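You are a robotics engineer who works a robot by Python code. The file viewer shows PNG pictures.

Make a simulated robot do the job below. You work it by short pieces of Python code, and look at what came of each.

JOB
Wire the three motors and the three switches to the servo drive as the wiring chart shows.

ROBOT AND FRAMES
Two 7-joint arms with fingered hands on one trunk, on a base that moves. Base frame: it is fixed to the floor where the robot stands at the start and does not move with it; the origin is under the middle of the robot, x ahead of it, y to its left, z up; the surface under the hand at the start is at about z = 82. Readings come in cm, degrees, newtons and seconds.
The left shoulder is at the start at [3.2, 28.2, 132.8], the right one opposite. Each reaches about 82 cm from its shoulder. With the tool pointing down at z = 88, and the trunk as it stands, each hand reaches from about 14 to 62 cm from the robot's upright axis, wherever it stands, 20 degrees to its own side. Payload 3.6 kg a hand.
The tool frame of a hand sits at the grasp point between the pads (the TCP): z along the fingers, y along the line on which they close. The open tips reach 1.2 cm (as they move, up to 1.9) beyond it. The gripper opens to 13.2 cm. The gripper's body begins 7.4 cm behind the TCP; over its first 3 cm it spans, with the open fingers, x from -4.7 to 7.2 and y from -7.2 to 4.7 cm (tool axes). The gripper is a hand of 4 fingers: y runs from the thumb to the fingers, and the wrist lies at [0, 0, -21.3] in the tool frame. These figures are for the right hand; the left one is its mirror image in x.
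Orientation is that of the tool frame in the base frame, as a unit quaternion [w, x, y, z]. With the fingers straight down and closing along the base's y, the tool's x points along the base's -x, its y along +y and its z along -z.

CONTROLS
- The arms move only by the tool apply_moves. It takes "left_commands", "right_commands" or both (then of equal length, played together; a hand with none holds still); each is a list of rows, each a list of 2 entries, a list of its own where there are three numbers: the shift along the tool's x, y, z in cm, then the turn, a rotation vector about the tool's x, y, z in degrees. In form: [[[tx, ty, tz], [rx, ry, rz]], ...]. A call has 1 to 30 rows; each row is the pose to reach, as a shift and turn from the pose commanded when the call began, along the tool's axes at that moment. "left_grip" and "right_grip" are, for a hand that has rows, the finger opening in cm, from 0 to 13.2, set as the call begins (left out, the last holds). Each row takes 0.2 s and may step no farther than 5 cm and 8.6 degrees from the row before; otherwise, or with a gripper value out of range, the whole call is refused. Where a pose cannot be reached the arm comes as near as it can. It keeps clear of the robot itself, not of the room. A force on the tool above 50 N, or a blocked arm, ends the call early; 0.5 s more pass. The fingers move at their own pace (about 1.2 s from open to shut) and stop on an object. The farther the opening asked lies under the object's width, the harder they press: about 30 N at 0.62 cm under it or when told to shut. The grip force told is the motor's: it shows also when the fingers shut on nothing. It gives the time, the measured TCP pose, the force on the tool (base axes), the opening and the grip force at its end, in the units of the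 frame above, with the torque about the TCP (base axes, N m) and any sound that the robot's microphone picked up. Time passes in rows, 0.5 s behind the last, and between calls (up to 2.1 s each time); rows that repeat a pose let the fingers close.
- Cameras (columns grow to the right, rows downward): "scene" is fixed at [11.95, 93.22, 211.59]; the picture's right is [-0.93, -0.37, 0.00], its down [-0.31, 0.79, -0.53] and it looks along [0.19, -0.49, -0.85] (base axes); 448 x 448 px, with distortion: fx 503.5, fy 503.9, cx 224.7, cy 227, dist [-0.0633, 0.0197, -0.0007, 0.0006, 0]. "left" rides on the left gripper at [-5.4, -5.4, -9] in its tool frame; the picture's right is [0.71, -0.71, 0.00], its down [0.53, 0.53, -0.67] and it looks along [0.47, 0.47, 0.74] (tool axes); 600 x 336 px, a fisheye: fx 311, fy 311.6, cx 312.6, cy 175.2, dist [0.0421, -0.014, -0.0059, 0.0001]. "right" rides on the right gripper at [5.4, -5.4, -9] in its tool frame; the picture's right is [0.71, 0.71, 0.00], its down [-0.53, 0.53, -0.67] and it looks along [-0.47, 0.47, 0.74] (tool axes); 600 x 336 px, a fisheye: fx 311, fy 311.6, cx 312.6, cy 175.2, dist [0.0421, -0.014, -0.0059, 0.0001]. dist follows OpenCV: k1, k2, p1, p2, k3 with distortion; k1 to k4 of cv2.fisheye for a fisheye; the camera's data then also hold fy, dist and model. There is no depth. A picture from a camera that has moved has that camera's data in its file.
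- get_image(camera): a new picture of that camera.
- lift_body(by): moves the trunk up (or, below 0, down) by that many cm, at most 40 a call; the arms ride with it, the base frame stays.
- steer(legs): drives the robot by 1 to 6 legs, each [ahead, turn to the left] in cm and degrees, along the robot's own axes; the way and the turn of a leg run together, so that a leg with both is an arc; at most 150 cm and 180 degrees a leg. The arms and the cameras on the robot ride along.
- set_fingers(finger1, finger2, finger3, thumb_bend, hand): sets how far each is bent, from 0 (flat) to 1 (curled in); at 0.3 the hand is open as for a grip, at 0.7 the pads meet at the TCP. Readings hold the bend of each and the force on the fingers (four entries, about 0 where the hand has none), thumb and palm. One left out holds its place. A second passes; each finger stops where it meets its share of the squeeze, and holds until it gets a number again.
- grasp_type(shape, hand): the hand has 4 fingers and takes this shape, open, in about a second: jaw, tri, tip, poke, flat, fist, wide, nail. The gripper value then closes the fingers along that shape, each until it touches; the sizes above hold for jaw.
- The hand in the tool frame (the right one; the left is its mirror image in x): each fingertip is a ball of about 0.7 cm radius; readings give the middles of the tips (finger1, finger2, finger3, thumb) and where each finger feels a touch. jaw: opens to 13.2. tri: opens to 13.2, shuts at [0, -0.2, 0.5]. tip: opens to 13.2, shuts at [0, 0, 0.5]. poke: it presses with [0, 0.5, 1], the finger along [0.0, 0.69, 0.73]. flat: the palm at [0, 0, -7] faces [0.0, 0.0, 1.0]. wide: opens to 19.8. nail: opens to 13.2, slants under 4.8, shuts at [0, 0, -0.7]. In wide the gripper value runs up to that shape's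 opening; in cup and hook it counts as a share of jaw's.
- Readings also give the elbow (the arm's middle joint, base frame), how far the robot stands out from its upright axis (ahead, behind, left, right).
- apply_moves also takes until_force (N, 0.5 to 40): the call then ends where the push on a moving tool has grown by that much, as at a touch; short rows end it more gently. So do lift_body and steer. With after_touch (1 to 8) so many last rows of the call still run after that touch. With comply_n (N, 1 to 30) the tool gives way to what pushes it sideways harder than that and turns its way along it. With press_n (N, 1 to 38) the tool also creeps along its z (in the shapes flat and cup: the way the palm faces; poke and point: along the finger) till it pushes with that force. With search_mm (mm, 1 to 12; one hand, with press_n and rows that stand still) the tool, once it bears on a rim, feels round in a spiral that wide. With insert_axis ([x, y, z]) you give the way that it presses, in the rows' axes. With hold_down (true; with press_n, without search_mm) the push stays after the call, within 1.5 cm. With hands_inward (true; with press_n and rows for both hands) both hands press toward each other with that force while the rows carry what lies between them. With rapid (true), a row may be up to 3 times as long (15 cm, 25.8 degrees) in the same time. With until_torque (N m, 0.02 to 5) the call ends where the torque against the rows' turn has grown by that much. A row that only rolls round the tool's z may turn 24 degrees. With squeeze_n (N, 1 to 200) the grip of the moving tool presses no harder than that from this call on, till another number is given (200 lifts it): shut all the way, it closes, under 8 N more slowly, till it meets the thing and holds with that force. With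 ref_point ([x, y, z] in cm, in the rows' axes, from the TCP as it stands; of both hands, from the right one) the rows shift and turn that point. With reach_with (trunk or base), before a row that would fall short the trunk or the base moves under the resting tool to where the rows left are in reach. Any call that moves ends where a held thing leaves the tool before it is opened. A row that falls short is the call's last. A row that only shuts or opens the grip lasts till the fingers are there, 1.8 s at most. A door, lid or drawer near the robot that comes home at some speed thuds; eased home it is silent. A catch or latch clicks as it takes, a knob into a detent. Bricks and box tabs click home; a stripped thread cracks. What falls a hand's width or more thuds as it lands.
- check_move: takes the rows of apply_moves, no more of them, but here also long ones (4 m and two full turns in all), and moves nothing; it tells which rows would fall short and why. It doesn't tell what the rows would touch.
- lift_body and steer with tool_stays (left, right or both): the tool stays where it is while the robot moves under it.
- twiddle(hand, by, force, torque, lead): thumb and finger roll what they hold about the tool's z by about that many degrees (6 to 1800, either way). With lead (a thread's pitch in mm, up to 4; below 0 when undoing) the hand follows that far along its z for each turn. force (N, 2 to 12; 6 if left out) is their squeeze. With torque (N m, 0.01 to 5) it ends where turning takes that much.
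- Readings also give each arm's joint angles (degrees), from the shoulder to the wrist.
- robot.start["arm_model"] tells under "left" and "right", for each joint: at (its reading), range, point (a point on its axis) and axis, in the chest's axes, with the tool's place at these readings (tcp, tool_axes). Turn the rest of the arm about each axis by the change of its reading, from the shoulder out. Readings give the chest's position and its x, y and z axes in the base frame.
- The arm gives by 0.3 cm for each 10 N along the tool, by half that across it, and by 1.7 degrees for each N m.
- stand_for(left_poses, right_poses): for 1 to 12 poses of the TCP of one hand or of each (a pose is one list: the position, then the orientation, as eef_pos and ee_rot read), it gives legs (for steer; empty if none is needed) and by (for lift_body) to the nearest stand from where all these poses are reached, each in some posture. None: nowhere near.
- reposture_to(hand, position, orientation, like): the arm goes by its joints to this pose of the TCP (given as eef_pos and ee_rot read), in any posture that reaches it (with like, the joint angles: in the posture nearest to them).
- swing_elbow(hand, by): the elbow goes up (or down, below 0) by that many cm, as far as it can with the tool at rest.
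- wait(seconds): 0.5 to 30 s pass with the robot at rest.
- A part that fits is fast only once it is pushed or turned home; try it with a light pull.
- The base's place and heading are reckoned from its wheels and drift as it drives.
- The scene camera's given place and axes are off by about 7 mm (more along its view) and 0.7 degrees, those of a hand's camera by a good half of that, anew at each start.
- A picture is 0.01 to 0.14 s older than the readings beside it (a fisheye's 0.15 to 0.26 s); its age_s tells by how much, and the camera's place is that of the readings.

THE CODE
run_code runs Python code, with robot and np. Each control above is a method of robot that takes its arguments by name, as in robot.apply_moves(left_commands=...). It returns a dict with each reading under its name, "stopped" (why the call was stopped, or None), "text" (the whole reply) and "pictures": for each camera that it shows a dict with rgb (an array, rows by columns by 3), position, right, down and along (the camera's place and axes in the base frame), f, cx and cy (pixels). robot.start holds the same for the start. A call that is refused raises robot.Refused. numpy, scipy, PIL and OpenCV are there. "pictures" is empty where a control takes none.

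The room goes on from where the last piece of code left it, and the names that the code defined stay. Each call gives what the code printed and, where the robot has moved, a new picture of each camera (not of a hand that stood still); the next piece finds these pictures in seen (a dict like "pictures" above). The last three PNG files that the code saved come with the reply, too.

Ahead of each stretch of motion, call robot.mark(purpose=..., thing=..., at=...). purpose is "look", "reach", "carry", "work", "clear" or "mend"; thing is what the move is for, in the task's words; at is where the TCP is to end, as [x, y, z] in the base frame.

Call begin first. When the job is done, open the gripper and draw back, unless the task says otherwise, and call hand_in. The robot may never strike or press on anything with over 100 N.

Request:
begin()

```text
The code runs in /workdir/runs/start0.
t: 0.0
left_eef_pos: [34.06, 40.9, 117.36]
left_ee_rot: [0.0, 0.001, 1.0, 0.0]
left_contact_force: [0.1, 0.1, -0.6]
left_torque: [0.0, 0.03, -0.03]
left_width: 13.22
left_finger_force: 0.1
left_shape: jaw
left_bend: [0.3, 0.3, 0.3, 0.3]
left_finger forces: [0.1, 0.1, 0.0, 0.0, 0.0, 0.0]
left_fingertips: [[-7.28, 0.06, 0.51], [-0.03, 7.28, 0.48], [7.29, 0.0, 0.38], [-0.02, -7.34, 0.51]]
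left_joint angles: [34.9, 90.6, -22.9, 123.0, 98.5, -96.6, 133.2]
left_elbow: [10.98, 58.51, 135.12]
right_eef_pos: [41.8, 2.04, 118.47]
right_ee_rot: [-0.001, 0.0, 1.0, 0.0]
right_contact_force: [0.2, 0.0, 0.3]
right_torque: [-0.02, -0.01, 0.0]
right_width: 13.19
right_finger_force: 0.0
right_shape: jaw
right_bend: [0.3, 0.3, 0.3, 0.3]
right_finger forces: [0.0, 0.1, 0.0, 0.0, 0.0, 0.0]
right_fingertips: [[7.25, 0.01, 0.49], [-0.04, 7.17, 0.54], [-7.23, 0.0, 0.53], [-0.01, -7.28, 0.48]]
right_joint angles: [90.9, 19.8, -64.6, 84.9, 90.8, -98.4, -7.1]
right_elbow: [35.32, -26.12, 135.6]
trunk travel left (down, up): [-60.0, 7.6]
robot x, y, heading: [0.17, -0.41, 0.1]
stands out: [49.8, 25.0, 65.1, 34.8]
chest position: [0.15, -0.01, 132.2]
chest axes: [[1.0, 0.0, -0.0022], [0.0, 1.0, -0.0001], [0.0022, 0.0001, 1.0]]
at 0 s; pictures: scene, right, left
```

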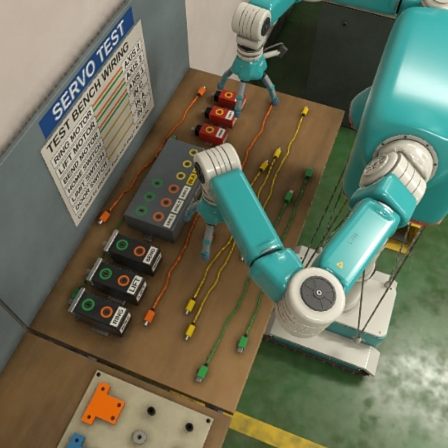

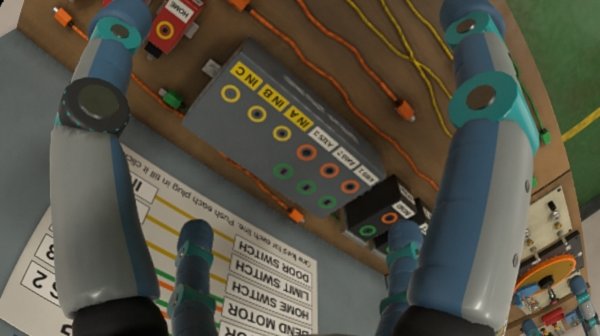

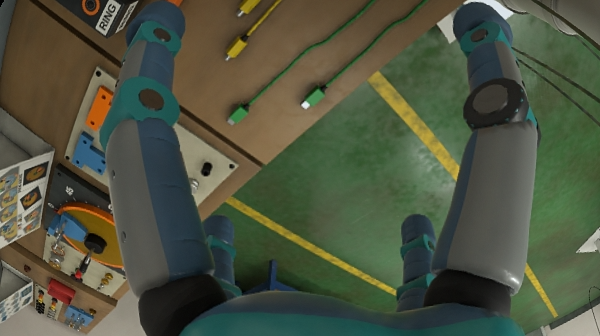

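```python
import numpy as np, cv2
from PIL import Image
print(robot.start.keys())
P=robot.start['pictures']
for k,v in P.items():
    print(k,{a:(b if a!='rgb' else b.shape) for a,b in v.items()})
def up(img,box,s,name):
    x0,y0,x1,y1=box
    im=Image.fromarray(np.asarray(img,dtype=np.uint8)).crop(box).resize((int((x1-x0)*s),int((y1-y0)*s)),Image.LANCZOS)
    im.save(name)
up(P['scene']['rgb'],(0,0,448,448),3,'a.png')
up(P['right']['rgb'],(0,0,600,336),2.5,'b.png')
up(P['scene']['rgb'],(20,0,180,240),6,'c.png')
print(robot.start['arm_model'])
```

```text
dict_keys(['stopped', 'text', 't', 'left_eef_pos', 'left_ee_rot', 'left_contact_force', 'left_torque', 'left_width', 'left_finger_force', 'left_shape', 'left_bend', 'left_finger forces', 'left_fingertips', 'left_joint angles', 'left_elbow', 'right_eef_pos', 'right_ee_rot', 'right_contact_force', 'right_torque', 'right_width', 'right_finger_force', 'right_shape', 'right_bend', 'right_finger forces', 'right_fingertips', 'right_joint angles', 'right_elbow', 'trunk travel left (down, up)', 'robot x, y, heading', 'stands out', 'chest position', 'chest axes', 'pictures', 'arm_model'])
scene {'position': array([ 11.95,  93.22, 211.59]), 'right': array([-0.9305, -0.3663,  0.    ]), 'down': array([-0.3105,  0.7887, -0.5306]), 'along': array([ 0.1943, -0.4937, -0.8476]), 'f': 503.5, 'cx': 224.7, 'cy': 227.0, 'fy': 503.9, 'dist': array([-0.0633,  0.0197, -0.0007,  0.0006,  0.    ]), 'model': 'radial', 'age_s': 0.123, 'rgb': (448, 448, 3)}
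right {'position': array([ 36.49,  -3.42, 127.47]), 'right': array([-0.7077,  0.7065,  0.0012]), 'down': array([0.5261, 0.5258, 0.6685]), 'along': array([ 0.4716,  0.4738, -0.7438]), 'f': 311.0, 'cx': 312.6, 'cy': 175.2, 'fy': 311.6, 'dist': array([ 0.0421, -0.014 , -0.0059,  0.0001]), 'model': 'fisheye', 'age_s': 0.245, 'rgb': (336, 600, 3)}
left {'position': array([ 39.43,  35.61, 126.38]), 'right': array([-7.068e-01, -7.074e-01,  3.000e-04]), 'down': array([-0.526 ,  0.526 ,  0.6684]), 'along': array([-0.4729,  0.4723, -0.7438]), 'f': 311.0, 'cx': 312.6, 'cy': 175.2, 'fy': 311.6, 'dist': array([ 0.0421, -0.014 , -0.0059,  0.0001]), 'model': 'fisheye', 'age_s': 0.222, 'rgb': (336, 600, 3)}
{'left': {'at': [34.86, 90.63, -22.89, 122.95, 98.46, -96.65, 133.16], 'range': [[-66.0, 170.0], [-23.0, 147.0], [-147.0, 147.0], [2.0, 144.0], [-164.0, 164.0], [-115.0, 115.0], [-172.0, 172.0]], 'point': [[1.89, 21.45, 0.15], [3.04, 28.15, 0.5], [4.57, 37.36, 1.06], [10.95, 58.37, 2.89], [19.56, 54.25, 4.4], [33.75, 40.95, 6.7], [33.76, 40.95, 1.2]], 'axis': [[0.0002, -0.9553, -0.2956], [0.8201, -0.1689, 0.5467], [-0.1629, -0.9848, -0.06], [0.1864, 0.029, -0.9821], [-0.7244, 0.6793, -0.1174], [-0.6839, -0.7296, -0.0015], [-0.0023, 0.0, 1.0]], 'slides': [False, False, False, False, False, False, False], 'tcp': [33.8, 40.95, -14.59], 'tool_axes': [[-1.0, -0.0001, -0.0023], [-0.0001, 1.0, 0.0], [0.0023, 0.0, -1.0]]}, 'right': {'at': [90.87, 19.8, -64.6, 84.95, 90.82, -98.35, -7.15], 'range': [[-66.0, 170.0], [-23.0, 147.0], [-147.0, 147.0], [2.0, 144.0], [-164.0, 164.0], [-115.0, 115.0], [-172.0, 172.0]], 'point': [[1.89, -21.47, 0.15], [3.9, -27.67, 2.1], [13.25, -28.03, 2.37], [35.17, -26.0, 3.42], [39.19, -17.32, 4.81], [41.58, 1.91, 7.66], [41.59, 1.91, 2.16]], 'axis': [[-0.0002, -0.9554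, 0.2955], [0.016, -0.2954, -0.9552], [0.9988, -0.039, 0.0288], [-0.0341, -0.1426, 0.9892], [0.1223, 0.9817, 0.1457], [0.9923, -0.1239, 0.0019], [0.0019, 0.0002, -1.0]], 'slides': [False, False, False, False, False, False, False], 'tcp': [41.62, 1.91, -13.63], 'tool_axes': [[-1.0, -0.0006, -0.0019], [-0.0006, 1.0, 0.0002], [0.0019, 0.0002, -1.0]]}}
at 0 s; pictures: a.png, b.png, c.png
```

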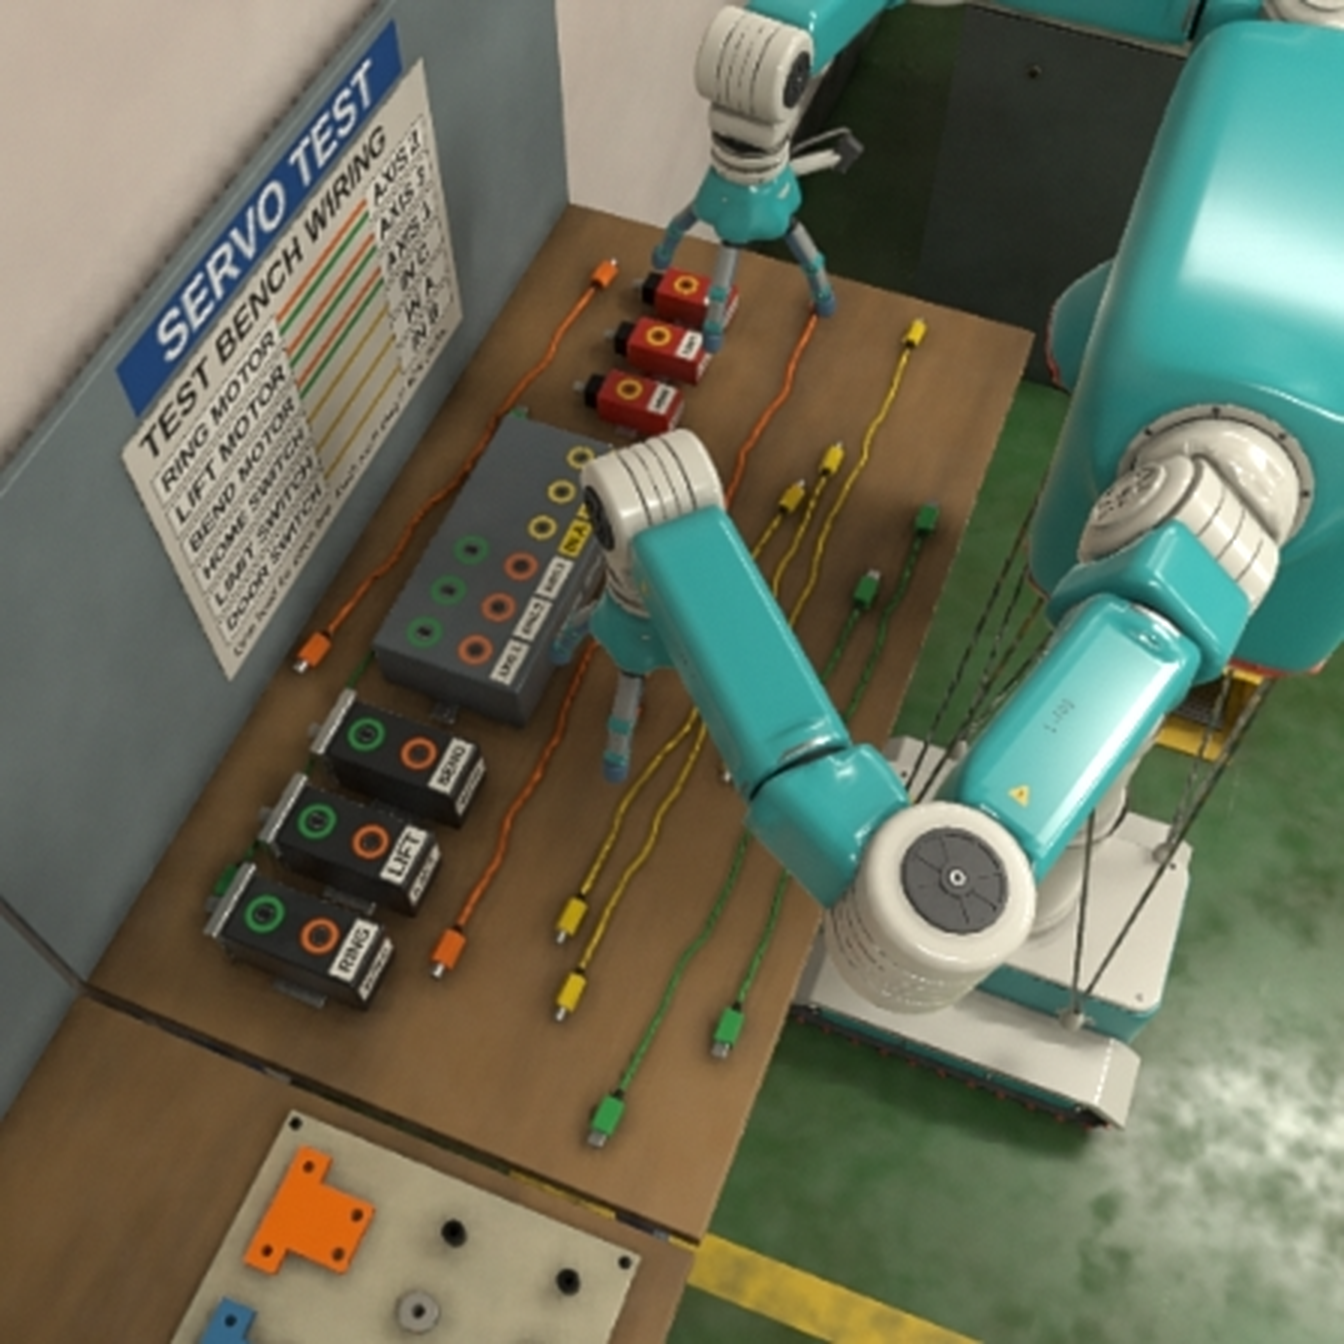

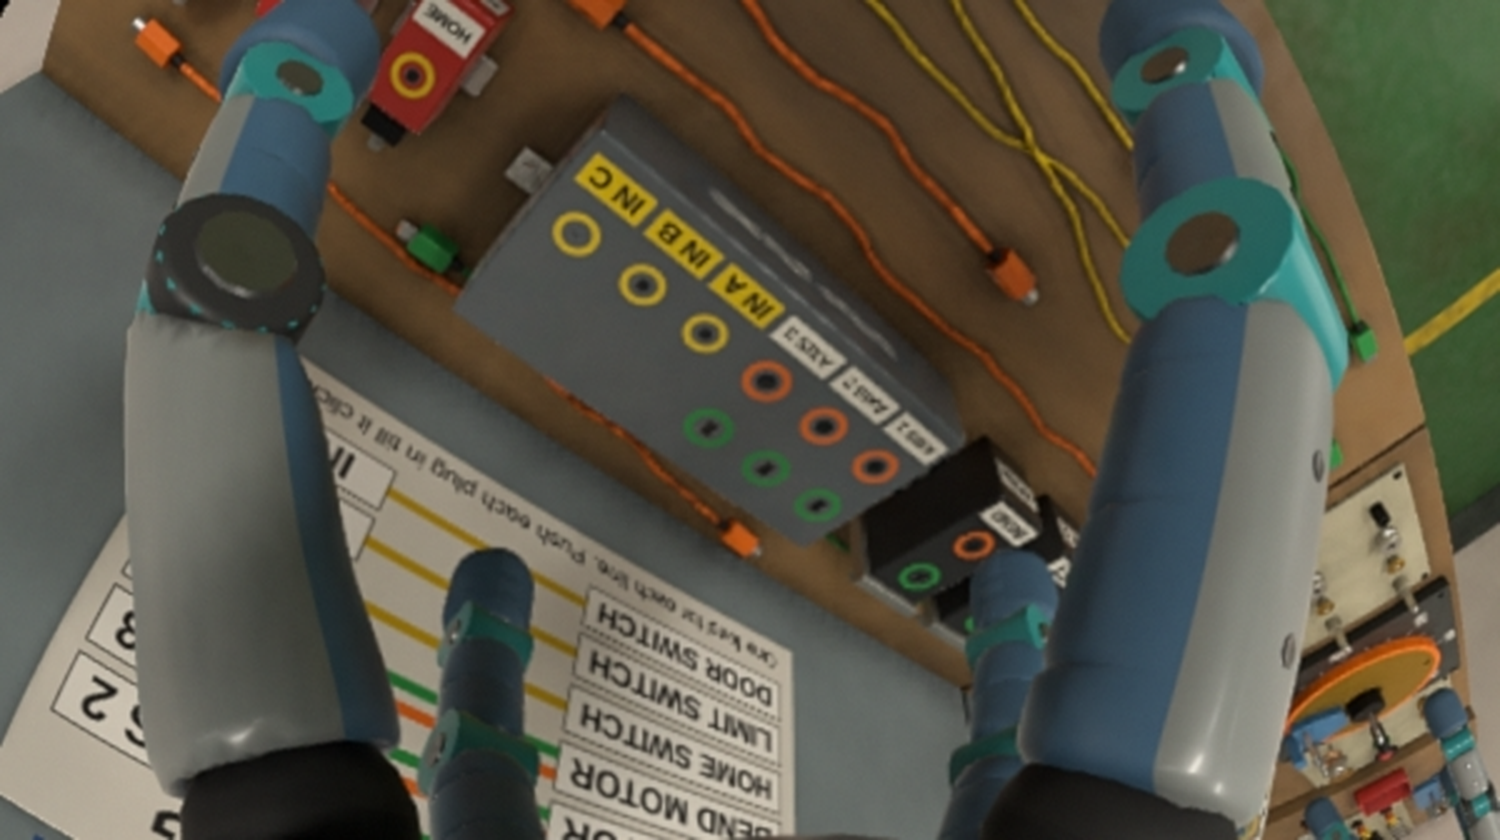

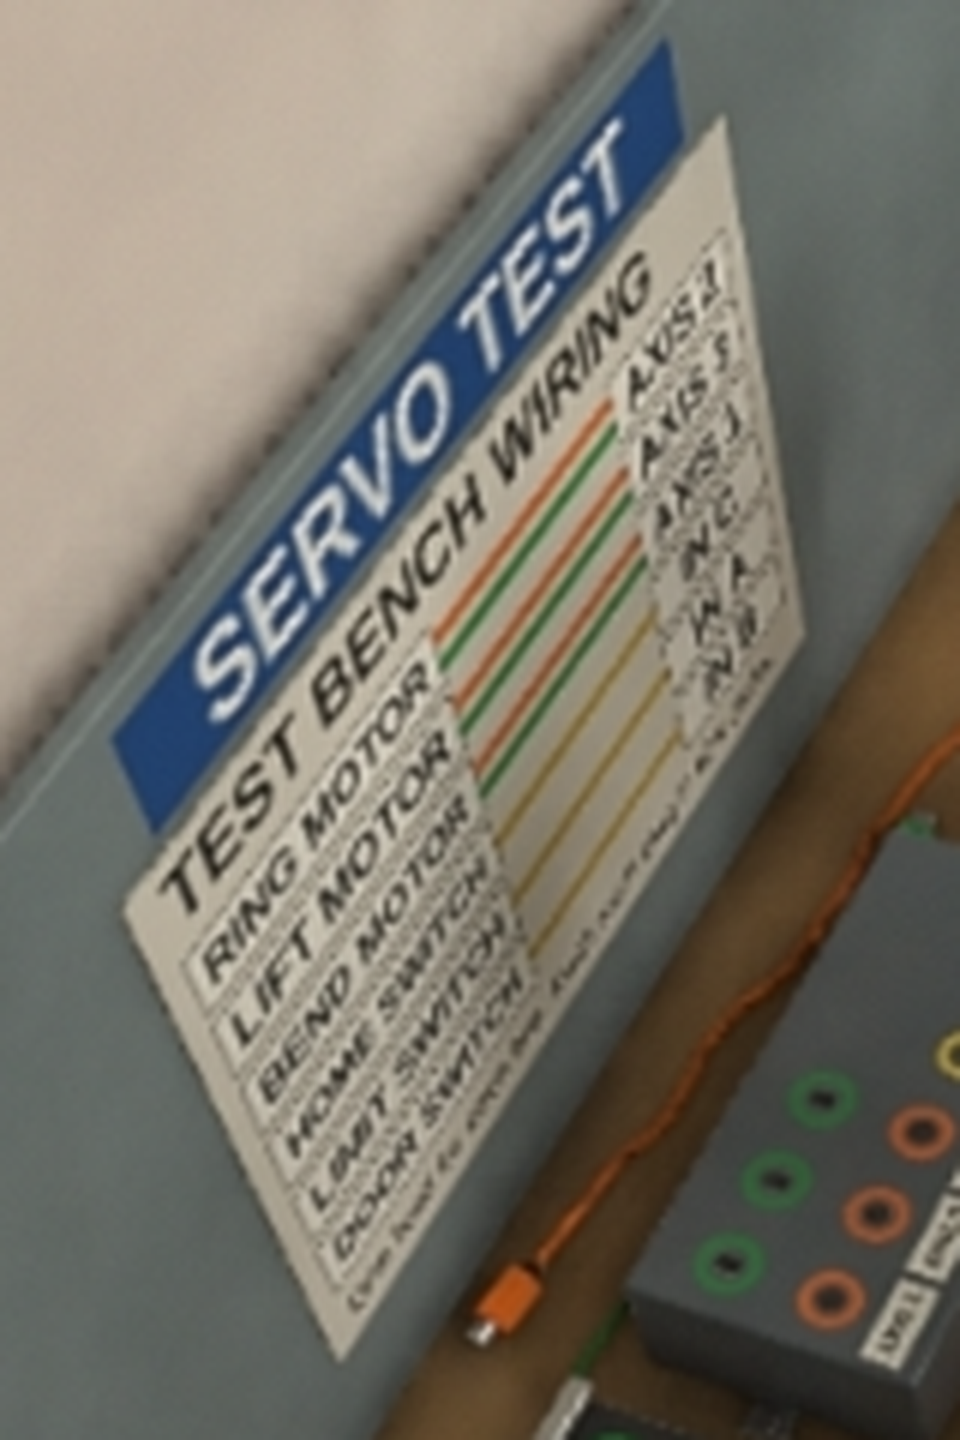

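```python
from scipy.spatial.transform import Rotation as Rot
def getpic(cam,n=1):
    ims=[]
    for i in range(n):
        r=robot.get_image(camera=cam)
        p=r['pictures'][cam] if 'pictures' in r else r
        ims.append(np.asarray(p['rgb'],float))
    p=dict(p); p['rgb']=np.clip(np.mean(ims,0),0,255).astype(np.uint8); p['rgbf']=np.mean(ims,0)
    return p
def camR(p):
    R=np.array([p['right'],p['down'],p['along']],float)
    u,s,vt=np.linalg.svd(R); return u@vt
def proj(p,X):
    X=np.asarray(X,float); sh=X.shape[:-1]
    c=(X.reshape(-1,3)-p['position'])@camR(p).T
    d=p['dist']
    if p['model']=='fisheye':
        r=np.hypot(c[:,0],c[:,1]); th=np.arctan2(r,c[:,2])
        thd=th*(1+d[0]*th**2+d[1]*th**4+d[2]*th**6+d[3]*th**8)
        thd=np.where(th>1.35,10,thd)
        s=thd/np.maximum(r,1e-9); x=c[:,0]*s; y=c[:,1]*s
    else:
        a=c[:,0]/c[:,2]; b=c[:,1]/c[:,2]; r2=a*a+b*b
        k=1+d[0]*r2+d[1]*r2**2+d[4]*r2**3
        x=a*k+2*d[2]*a*b+d[3]*(r2+2*a*a); y=b*k+d[2]*(r2+2*b*b)+2*d[3]*a*b
    return np.stack([p['f']*x+p['cx'],p['fy']*y+p['cy']],-1).reshape(sh+(2,))
def ray(p,uv):
    x=(uv[0]-p['cx'])/p['f']; y=(uv[1]-p['cy'])/p['fy']; d=p['dist']
    if p['model']=='fisheye':
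        thd=np.hypot(x,y); th=thd
        for i in range(30): th=thd/(1+d[0]*th**2+d[1]*th**4+d[2]*th**6+d[3]*th**8)
        c=np.array([x/thd*np.sin(th),y/thd*np.sin(th),np.cos(th)])
    else:
        K=np.array([[p['f'],0,p['cx']],[0,p['fy'],p['cy']],[0,0,1]])
        a=cv2.undistortPoints(np.array([[uv]],float),K,np.array(d))[0,0]
        c=np.array([a[0],a[1],1]); c/=np.linalg.norm(c)
    return camR(p).T@c
def onz(p,uv,z):
    r=ray(p,uv); return p['position']+r*(z-p['position'][2])/r[2]
def tri(obs):
    A=np.zeros((3,3)); b=np.zeros(3)
    for p,uv in obs:
        r=ray(p,uv); M=np.eye(3)-np.outer(r,r); A+=M; b+=M@p['position']
    X=np.linalg.solve(A,b)
    return X,[np.round(proj(p,X)-uv,1) for p,uv in obs]
def topview(p,z,xr,yr,s,name=None,grid=5):
    # picture: up=+x, left=+y
    xs=np.arange(xr[1],xr[0],-1/s); ys=np.arange(yr[1],yr[0],-1/s)
    Y,X=np.meshgrid(ys,xs); uv=proj(p,np.stack([X,Y,np.full_like(X,z)],-1)).astype(np.float32)
    im=cv2.remap(np.asarray(p['rgb'],np.uint8),uv[...,0],uv[...,1],cv2.INTER_CUBIC)
    im=np.ascontiguousarray(im)
    if grid:
        ov=im.copy()
        for x in np.arange(np.ceil(xr[0]/grid)*grid,xr[1],grid):
            r=int(round((xr[1]-x)*s)); cv2.line(ov,(0,r),(im.shape[1],r),(255,255,255),1)
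        for y in np.arange(np.ceil(yr[0]/grid)*grid,yr[1],grid):
            c=int(round((yr[1]-y)*s)); cv2.line(ov,(c,0),(c,im.shape[0]),(255,255,255),1)
        im=cv2.addWeighted(ov,0.25,im,0.75,0)
        for x in np.arange(np.ceil(xr[0]/grid)*grid,xr[1],grid):
            r=int(round((xr[1]-x)*s)); cv2.putText(im,'%g'%x,(2,r-2),0,0.45,(0,255,255),1)
        for y in np.arange(np.ceil(yr[0]/grid)*grid,yr[1],grid):
            c=int(round((yr[1]-y)*s)); cv2.putText(im,'%g'%y,(c+2,12),0,0.45,(0,255,255),1)
    if name: Image.fromarray(im).save(name)
    return im
S0=getpic('scene',8); R0=getpic('right',6); L0=getpic('left',6)
topview(S0,82,(15,80),(-50,55),14,'a.png')
topview(R0,82,(15,80),(-50,55),14,'b.png')
topview(L0,82,(15,80),(-50,55),14,'c.png')
```

```text
at 0 s; pictures: a.png, b.png, c.png
```

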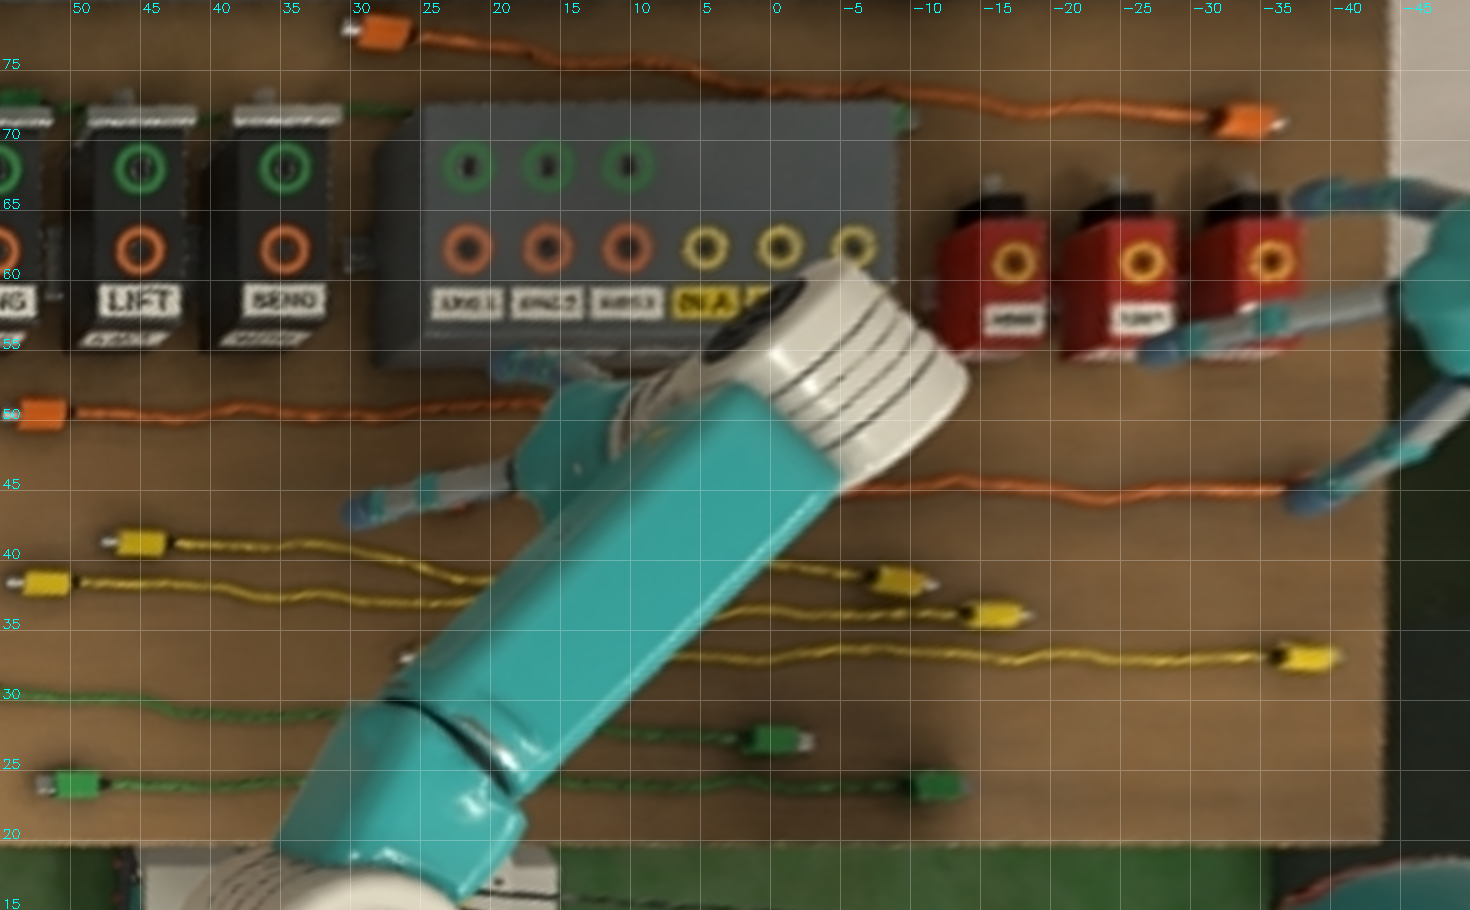

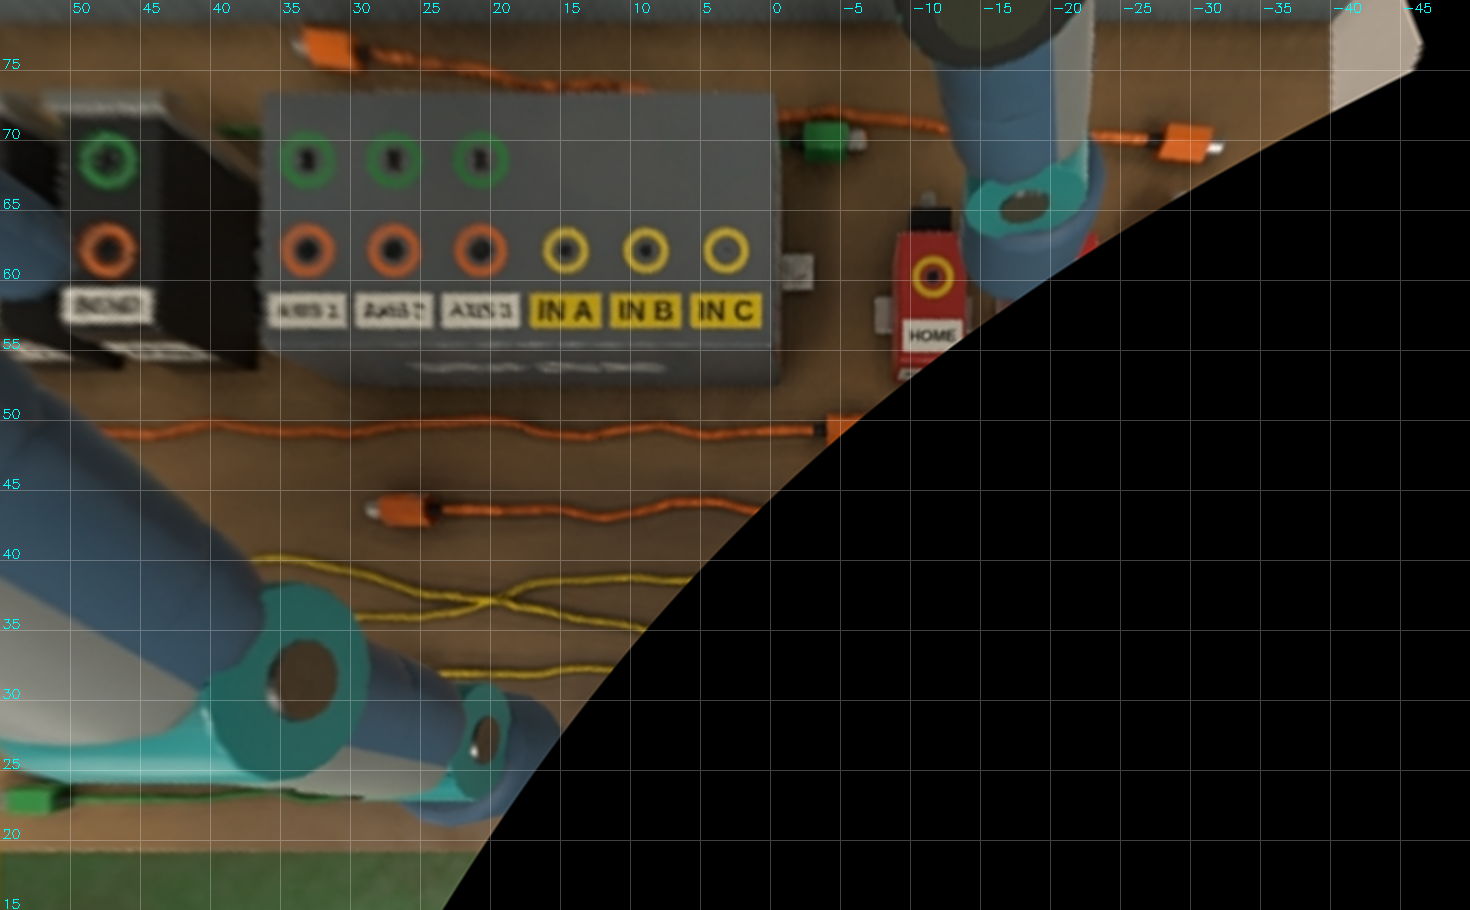

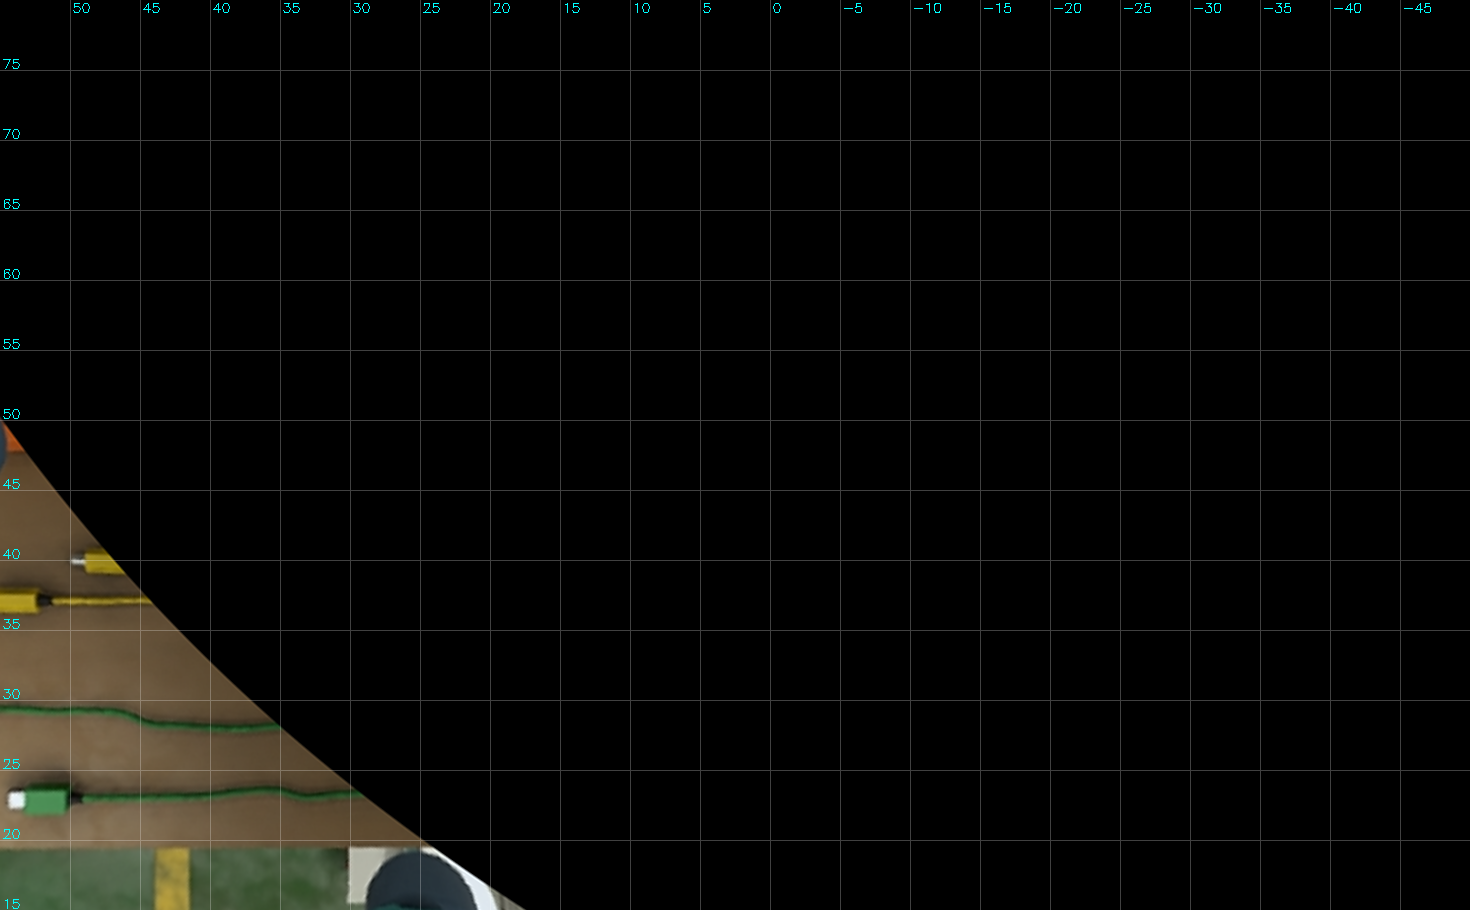

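```python
topview(S0,82.8,(15,85),(25,85),16,'a.png')
up(L0['rgb'],(180,0,400,140),7,'b.png')
up(R0['rgb'],(140,40,440,250),5,'c.png')
```

```text
at 0 s; pictures: a.png, b.png, c.png
```

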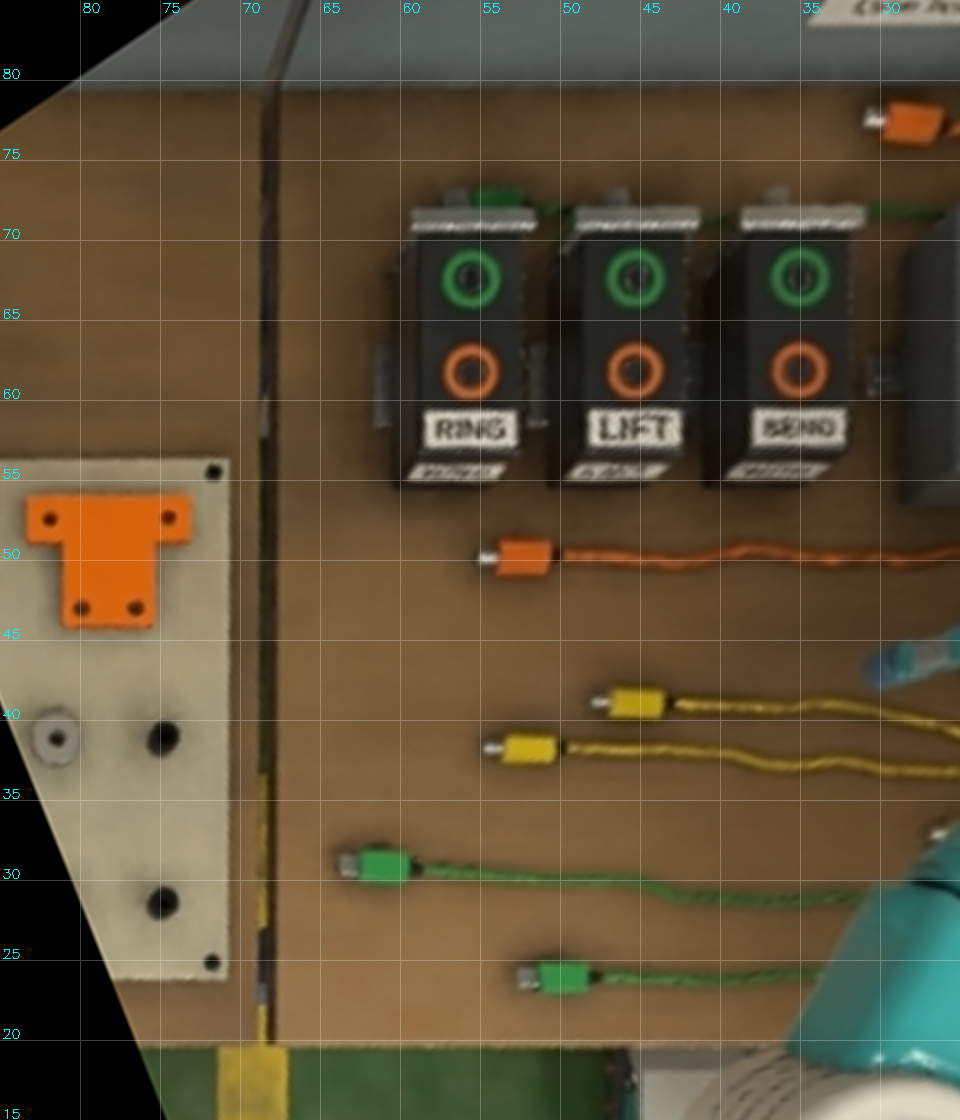

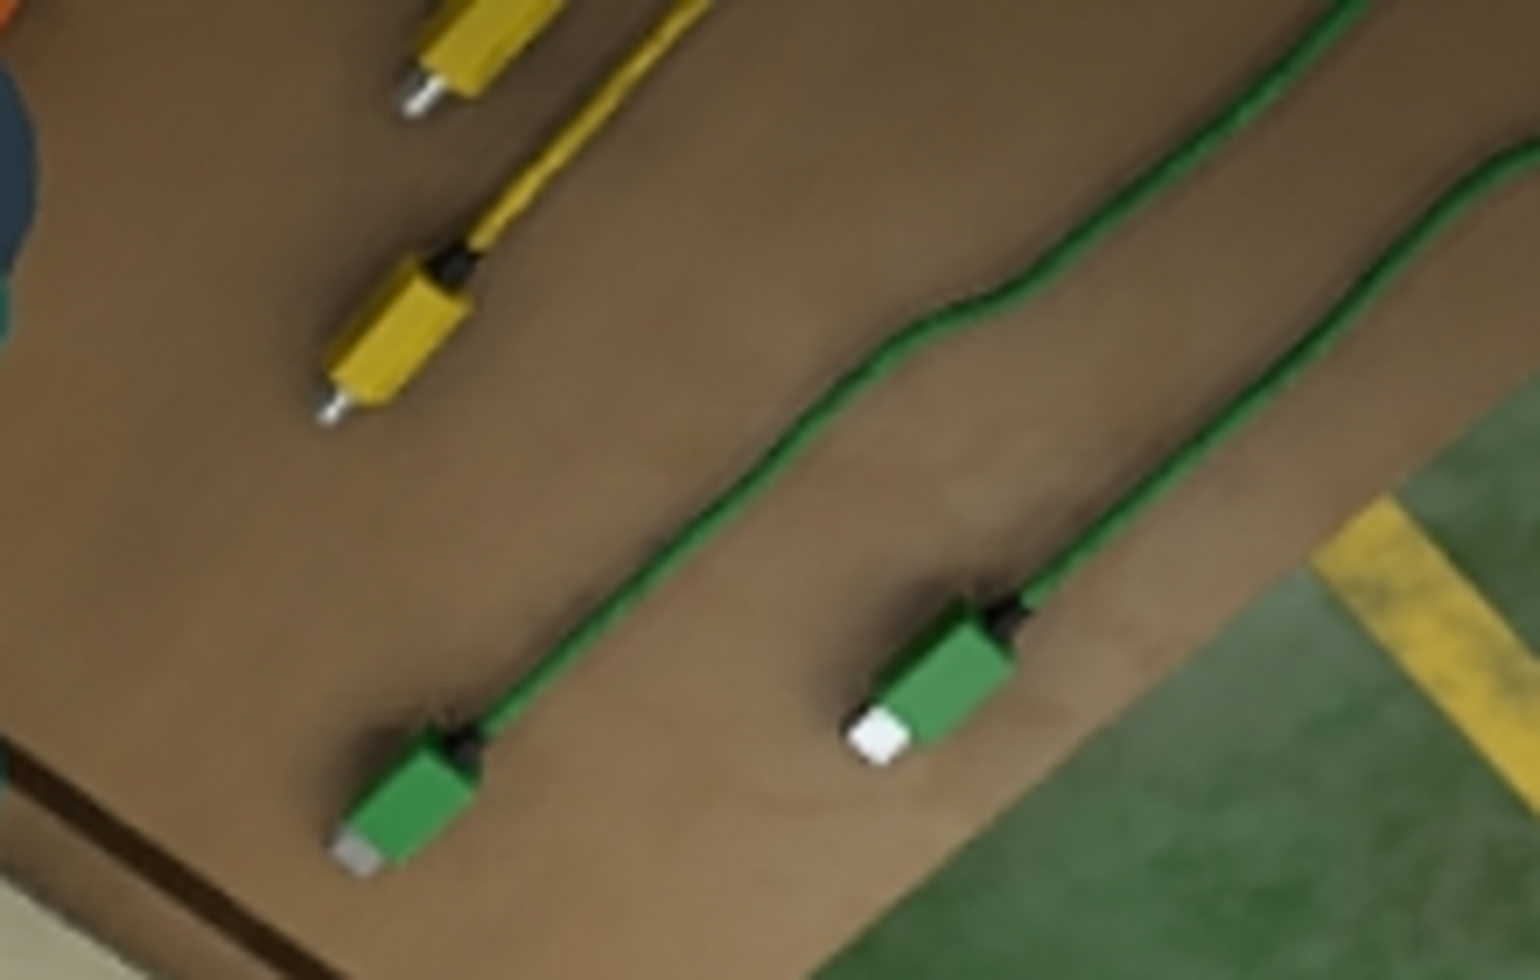

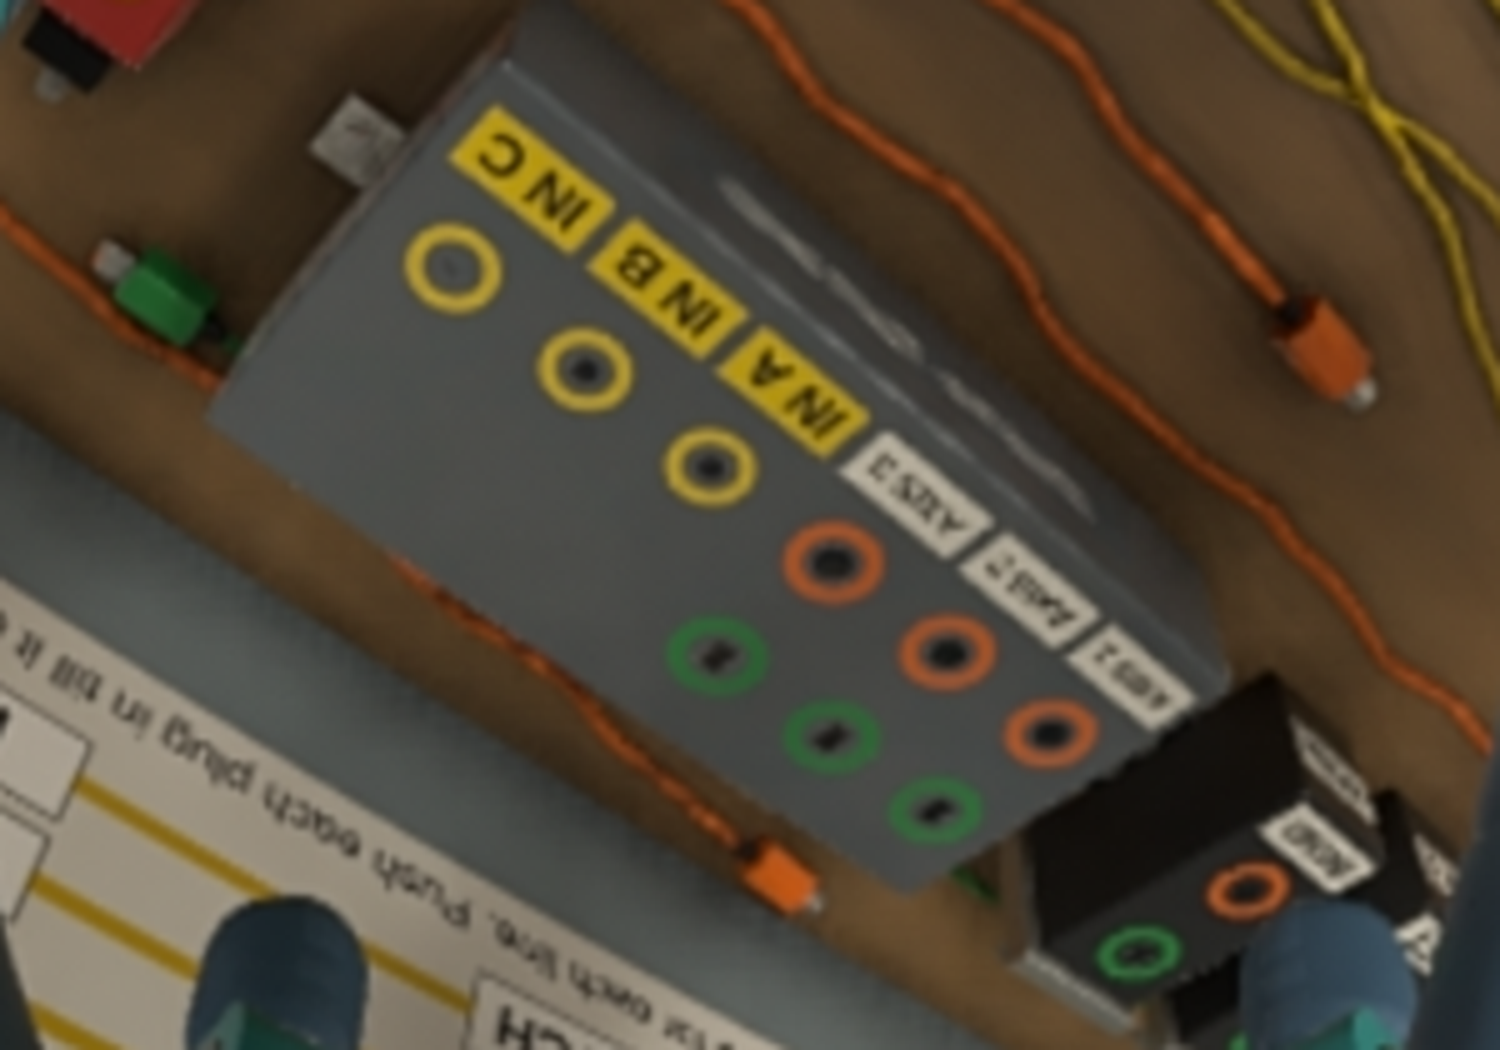

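```python
def show(r,h=None,keys=('eef_pos','contact_force','torque','width','finger_force','bend','finger forces','fingertips','joint angles')):
    print('t',r['t'],'stopped:',r['stopped'])
    for hh in ([h] if h else ['left','right']):
        print(hh,{k:np.round(r[hh+'_'+k],2).tolist() for k in keys if hh+'_'+k in r})
    for k in r:
        if 'sound' in k or 'touch' in k: print(k,r[k])
robot.mark(purpose='reach',thing='plug of an orange lead',at=[49.2,54.5,83.5])
r=robot.set_fingers(hand='left',finger1=0.0,finger3=1.0)
print(r['text'])
S1=getpic('scene',4); L1=getpic('left',2)
up(S1['rgb'],(170,170,270,290),8,'a.png'); up(L1['rgb'],(0,0,600,336),2,'b.png')
```

```text
t: 2.0
left_eef_pos: [33.78, 41.03, 117.61]
left_ee_rot: [0.0, 0.001, 1.0, 0.0]
left_contact_force: [-0.5, -0.2, -0.2]
left_mean force: [0.09, 0.0, 0.1]
left_torque: [0.0, 0.0, -0.01]
left_width: 10.61
left_finger_force: 0.0
left_shape: fingers
left_bend: [0.07, 0.3, 0.89, 0.31]
left_finger forces: [0.1, 0.0, 0.0, 0.0, 0.0, 0.0]
left_fingertips: [[-9.6, -0.02, -1.01], [-0.03, 7.28, 0.48], [-1.55, -0.03, -2.01], [-0.02, -7.34, 0.51]]
left_joint angles: [34.8, 90.9, -22.7, 123.1, 98.8, -96.7, 133.2]
left_elbow: [11.05, 58.51, 135.37]
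right_eef_pos: [41.79, 1.91, 118.28]
right_ee_rot: [-0.001, 0.0, 1.0, 0.0]
right_contact_force: [-0.1, 0.2, 0.2]
right_mean force: [0.2, 0.16, -0.04]
right_torque: [0.02, 0.01, 0.0]
right_width: 13.19
right_finger_force: 0.0
right_shape: jaw
right_bend: [0.3, 0.3, 0.3, 0.3]
right_finger forces: [0.0, 0.1, 0.0, 0.0, 0.0, 0.1]
right_fingertips: [[7.25, 0.01, 0.49], [-0.04, 7.17, 0.54], [-7.23, 0.0, 0.53], [-0.01, -7.28, 0.48]]
right_joint angles: [90.8, 19.8, -64.6, 85.0, 90.8, -98.3, -7.2]
right_elbow: [35.32, -26.12, 135.6]
trunk travel left (down, up): [-60.0, 7.6]
robot x, y, heading: [0.17, -0.41, 0.1]
stands out: [49.8, 25.0, 65.1, 34.8]
chest position: [0.14, -0.02, 132.2]
chest axes: [[1.0, 0.0, -0.0021], [0.0, 1.0, 0.0], [0.0021, 0.0, 1.0]]
at 2 s; pictures: scene, left, a.png, b.png
```

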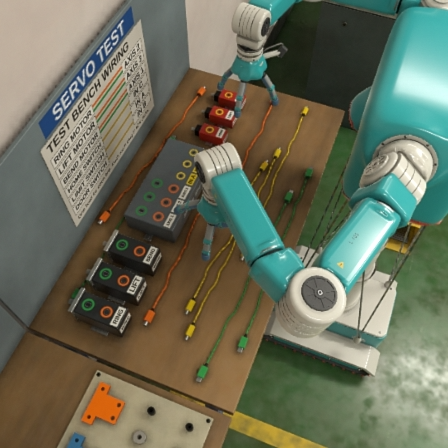

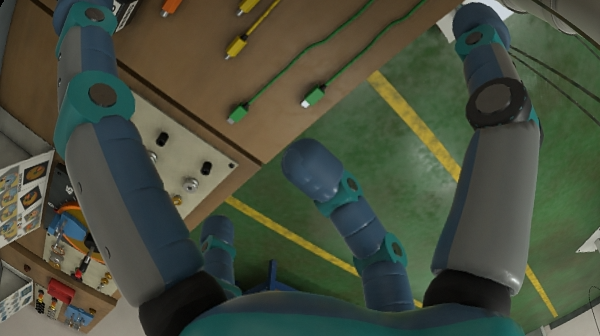

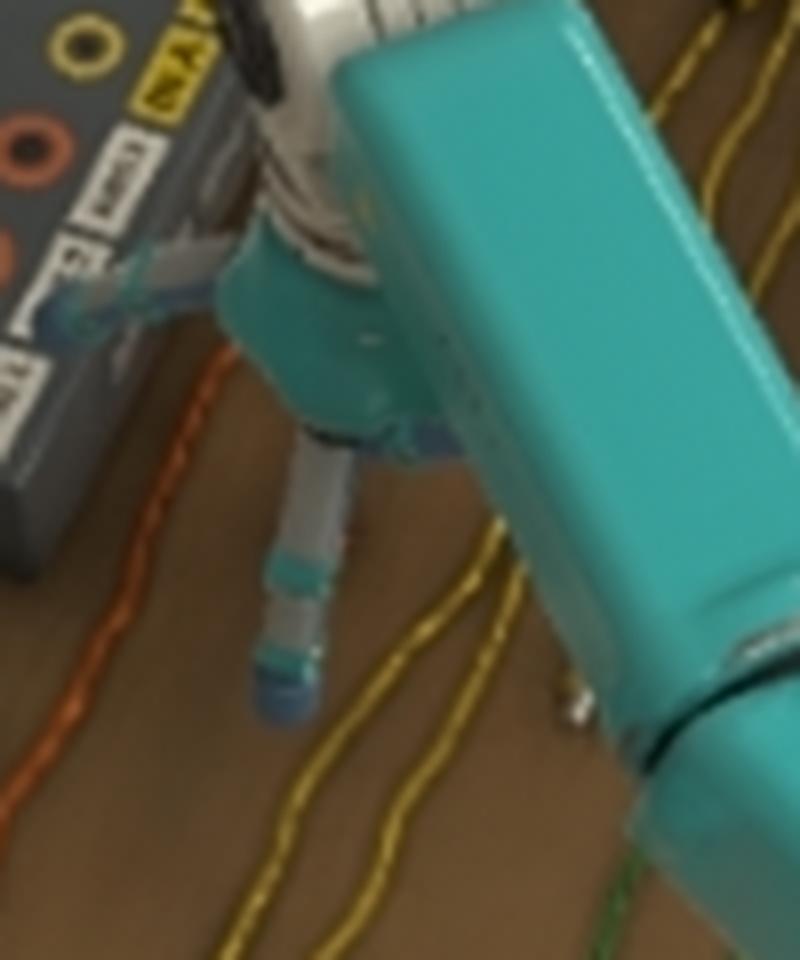

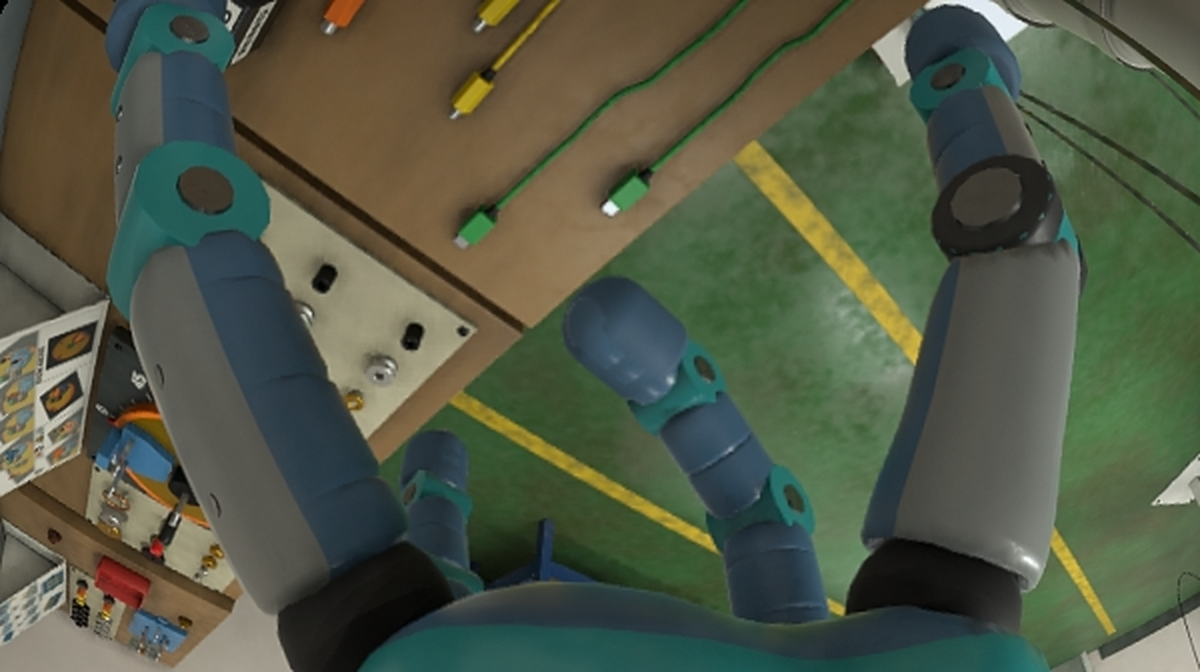

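```python
r=robot.get_image(camera='left'); print(r.keys()); print(r['text'])
AM=robot.start['arm_model']
def Rq(q): return Rot.from_quat([q[1],q[2],q[3],q[0]]).as_matrix()
def qR(R):
    q=Rot.from_matrix(R).as_quat(); return [float(q[3]),float(q[0]),float(q[1]),float(q[2])]
def fk(h,q):
    m=AM[h]; R=np.eye(3); t=np.zeros(3); pts=[]; axs=[]
    for i in range(7):
        a=np.array(m['axis'][i]); p=np.array(m['point'][i])
        pts.append(R@p+t); axs.append(R@a)
        Ri=Rot.from_rotvec(a/np.linalg.norm(a)*np.radians(q[i]-m['at'][i])).as_matrix()
        t=R@(p-Ri@p)+t; R=R@Ri
    return R@np.array(m['tcp'])+t, R@np.array(m['tool_axes']).T, np.array(pts), np.array(axs)
print(fk('left',[34.8, 90.9, -22.7, 123.1, 98.8, -96.7, 133.2])[:2])
print(fk('left',[0,0,0,0,0,0,0])); print(fk('left',[0,0,0,2,0,0,0])[0])
```

```text
dict_keys(['stopped', 'text', 'taken', 'pictures'])
taken
(array([ 33.66439231,  40.95373725, -14.46518084]), array([[-1.00000244e+00, -2.12075100e-04,  6.11596170e-04],
       [-2.12001914e-04,  9.99999975e-01,  1.20413907e-04],
       [-6.11621692e-04,  1.20513904e-04, -1.00000245e+00]]))
(array([  1.96761455,  28.25039375, -81.12695754]), array([[-1.64149630e-05,  9.99999513e-01,  9.91336988e-04],
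       [ 1.00000265e+00,  1.63298267e-05,  8.58249794e-05],
       [ 8.58087493e-05,  9.91565775e-04, -1.00000215e+00]]), array([[  1.89      ,  21.45      ,   0.15      ],
       [  1.89248603,  28.25698036,   0.15349174],
       [  1.90549376,  28.25264947,  -9.19949773],
       [  4.83738662,  28.25202987, -31.03702057],
       [  1.92958914,  28.24949943, -40.2528389 ],
       [  1.94844247,  28.25406206, -59.83690701],
       [  1.95196164,  28.25272156, -65.33691481]]), array([[ 2.00000000e-04, -9.55300000e-01, -2.95600000e-01],
       [ 9.99985717e-01,  5.01162234e-05,  8.20199984e-04],
       [-8.83767885e-04, -2.09831033e-05,  9.99983334e-01],
       [ 8.58455242e-05, -1.00005318e+00, -1.86686627e-05],
       [-9.21227966e-04,  1.11717928e-05,  9.99992881e-01],
       [ 1.20924409e-04, -1.00001880e+00, -1.27366889e-05],
       [-9.91336988e-04, -8.58249794e-05,  1.00000215e+00]]))
[  3.71747632  28.25054526 -81.19659771]
at 2 s; pictures: none, as the robot has not moved
```

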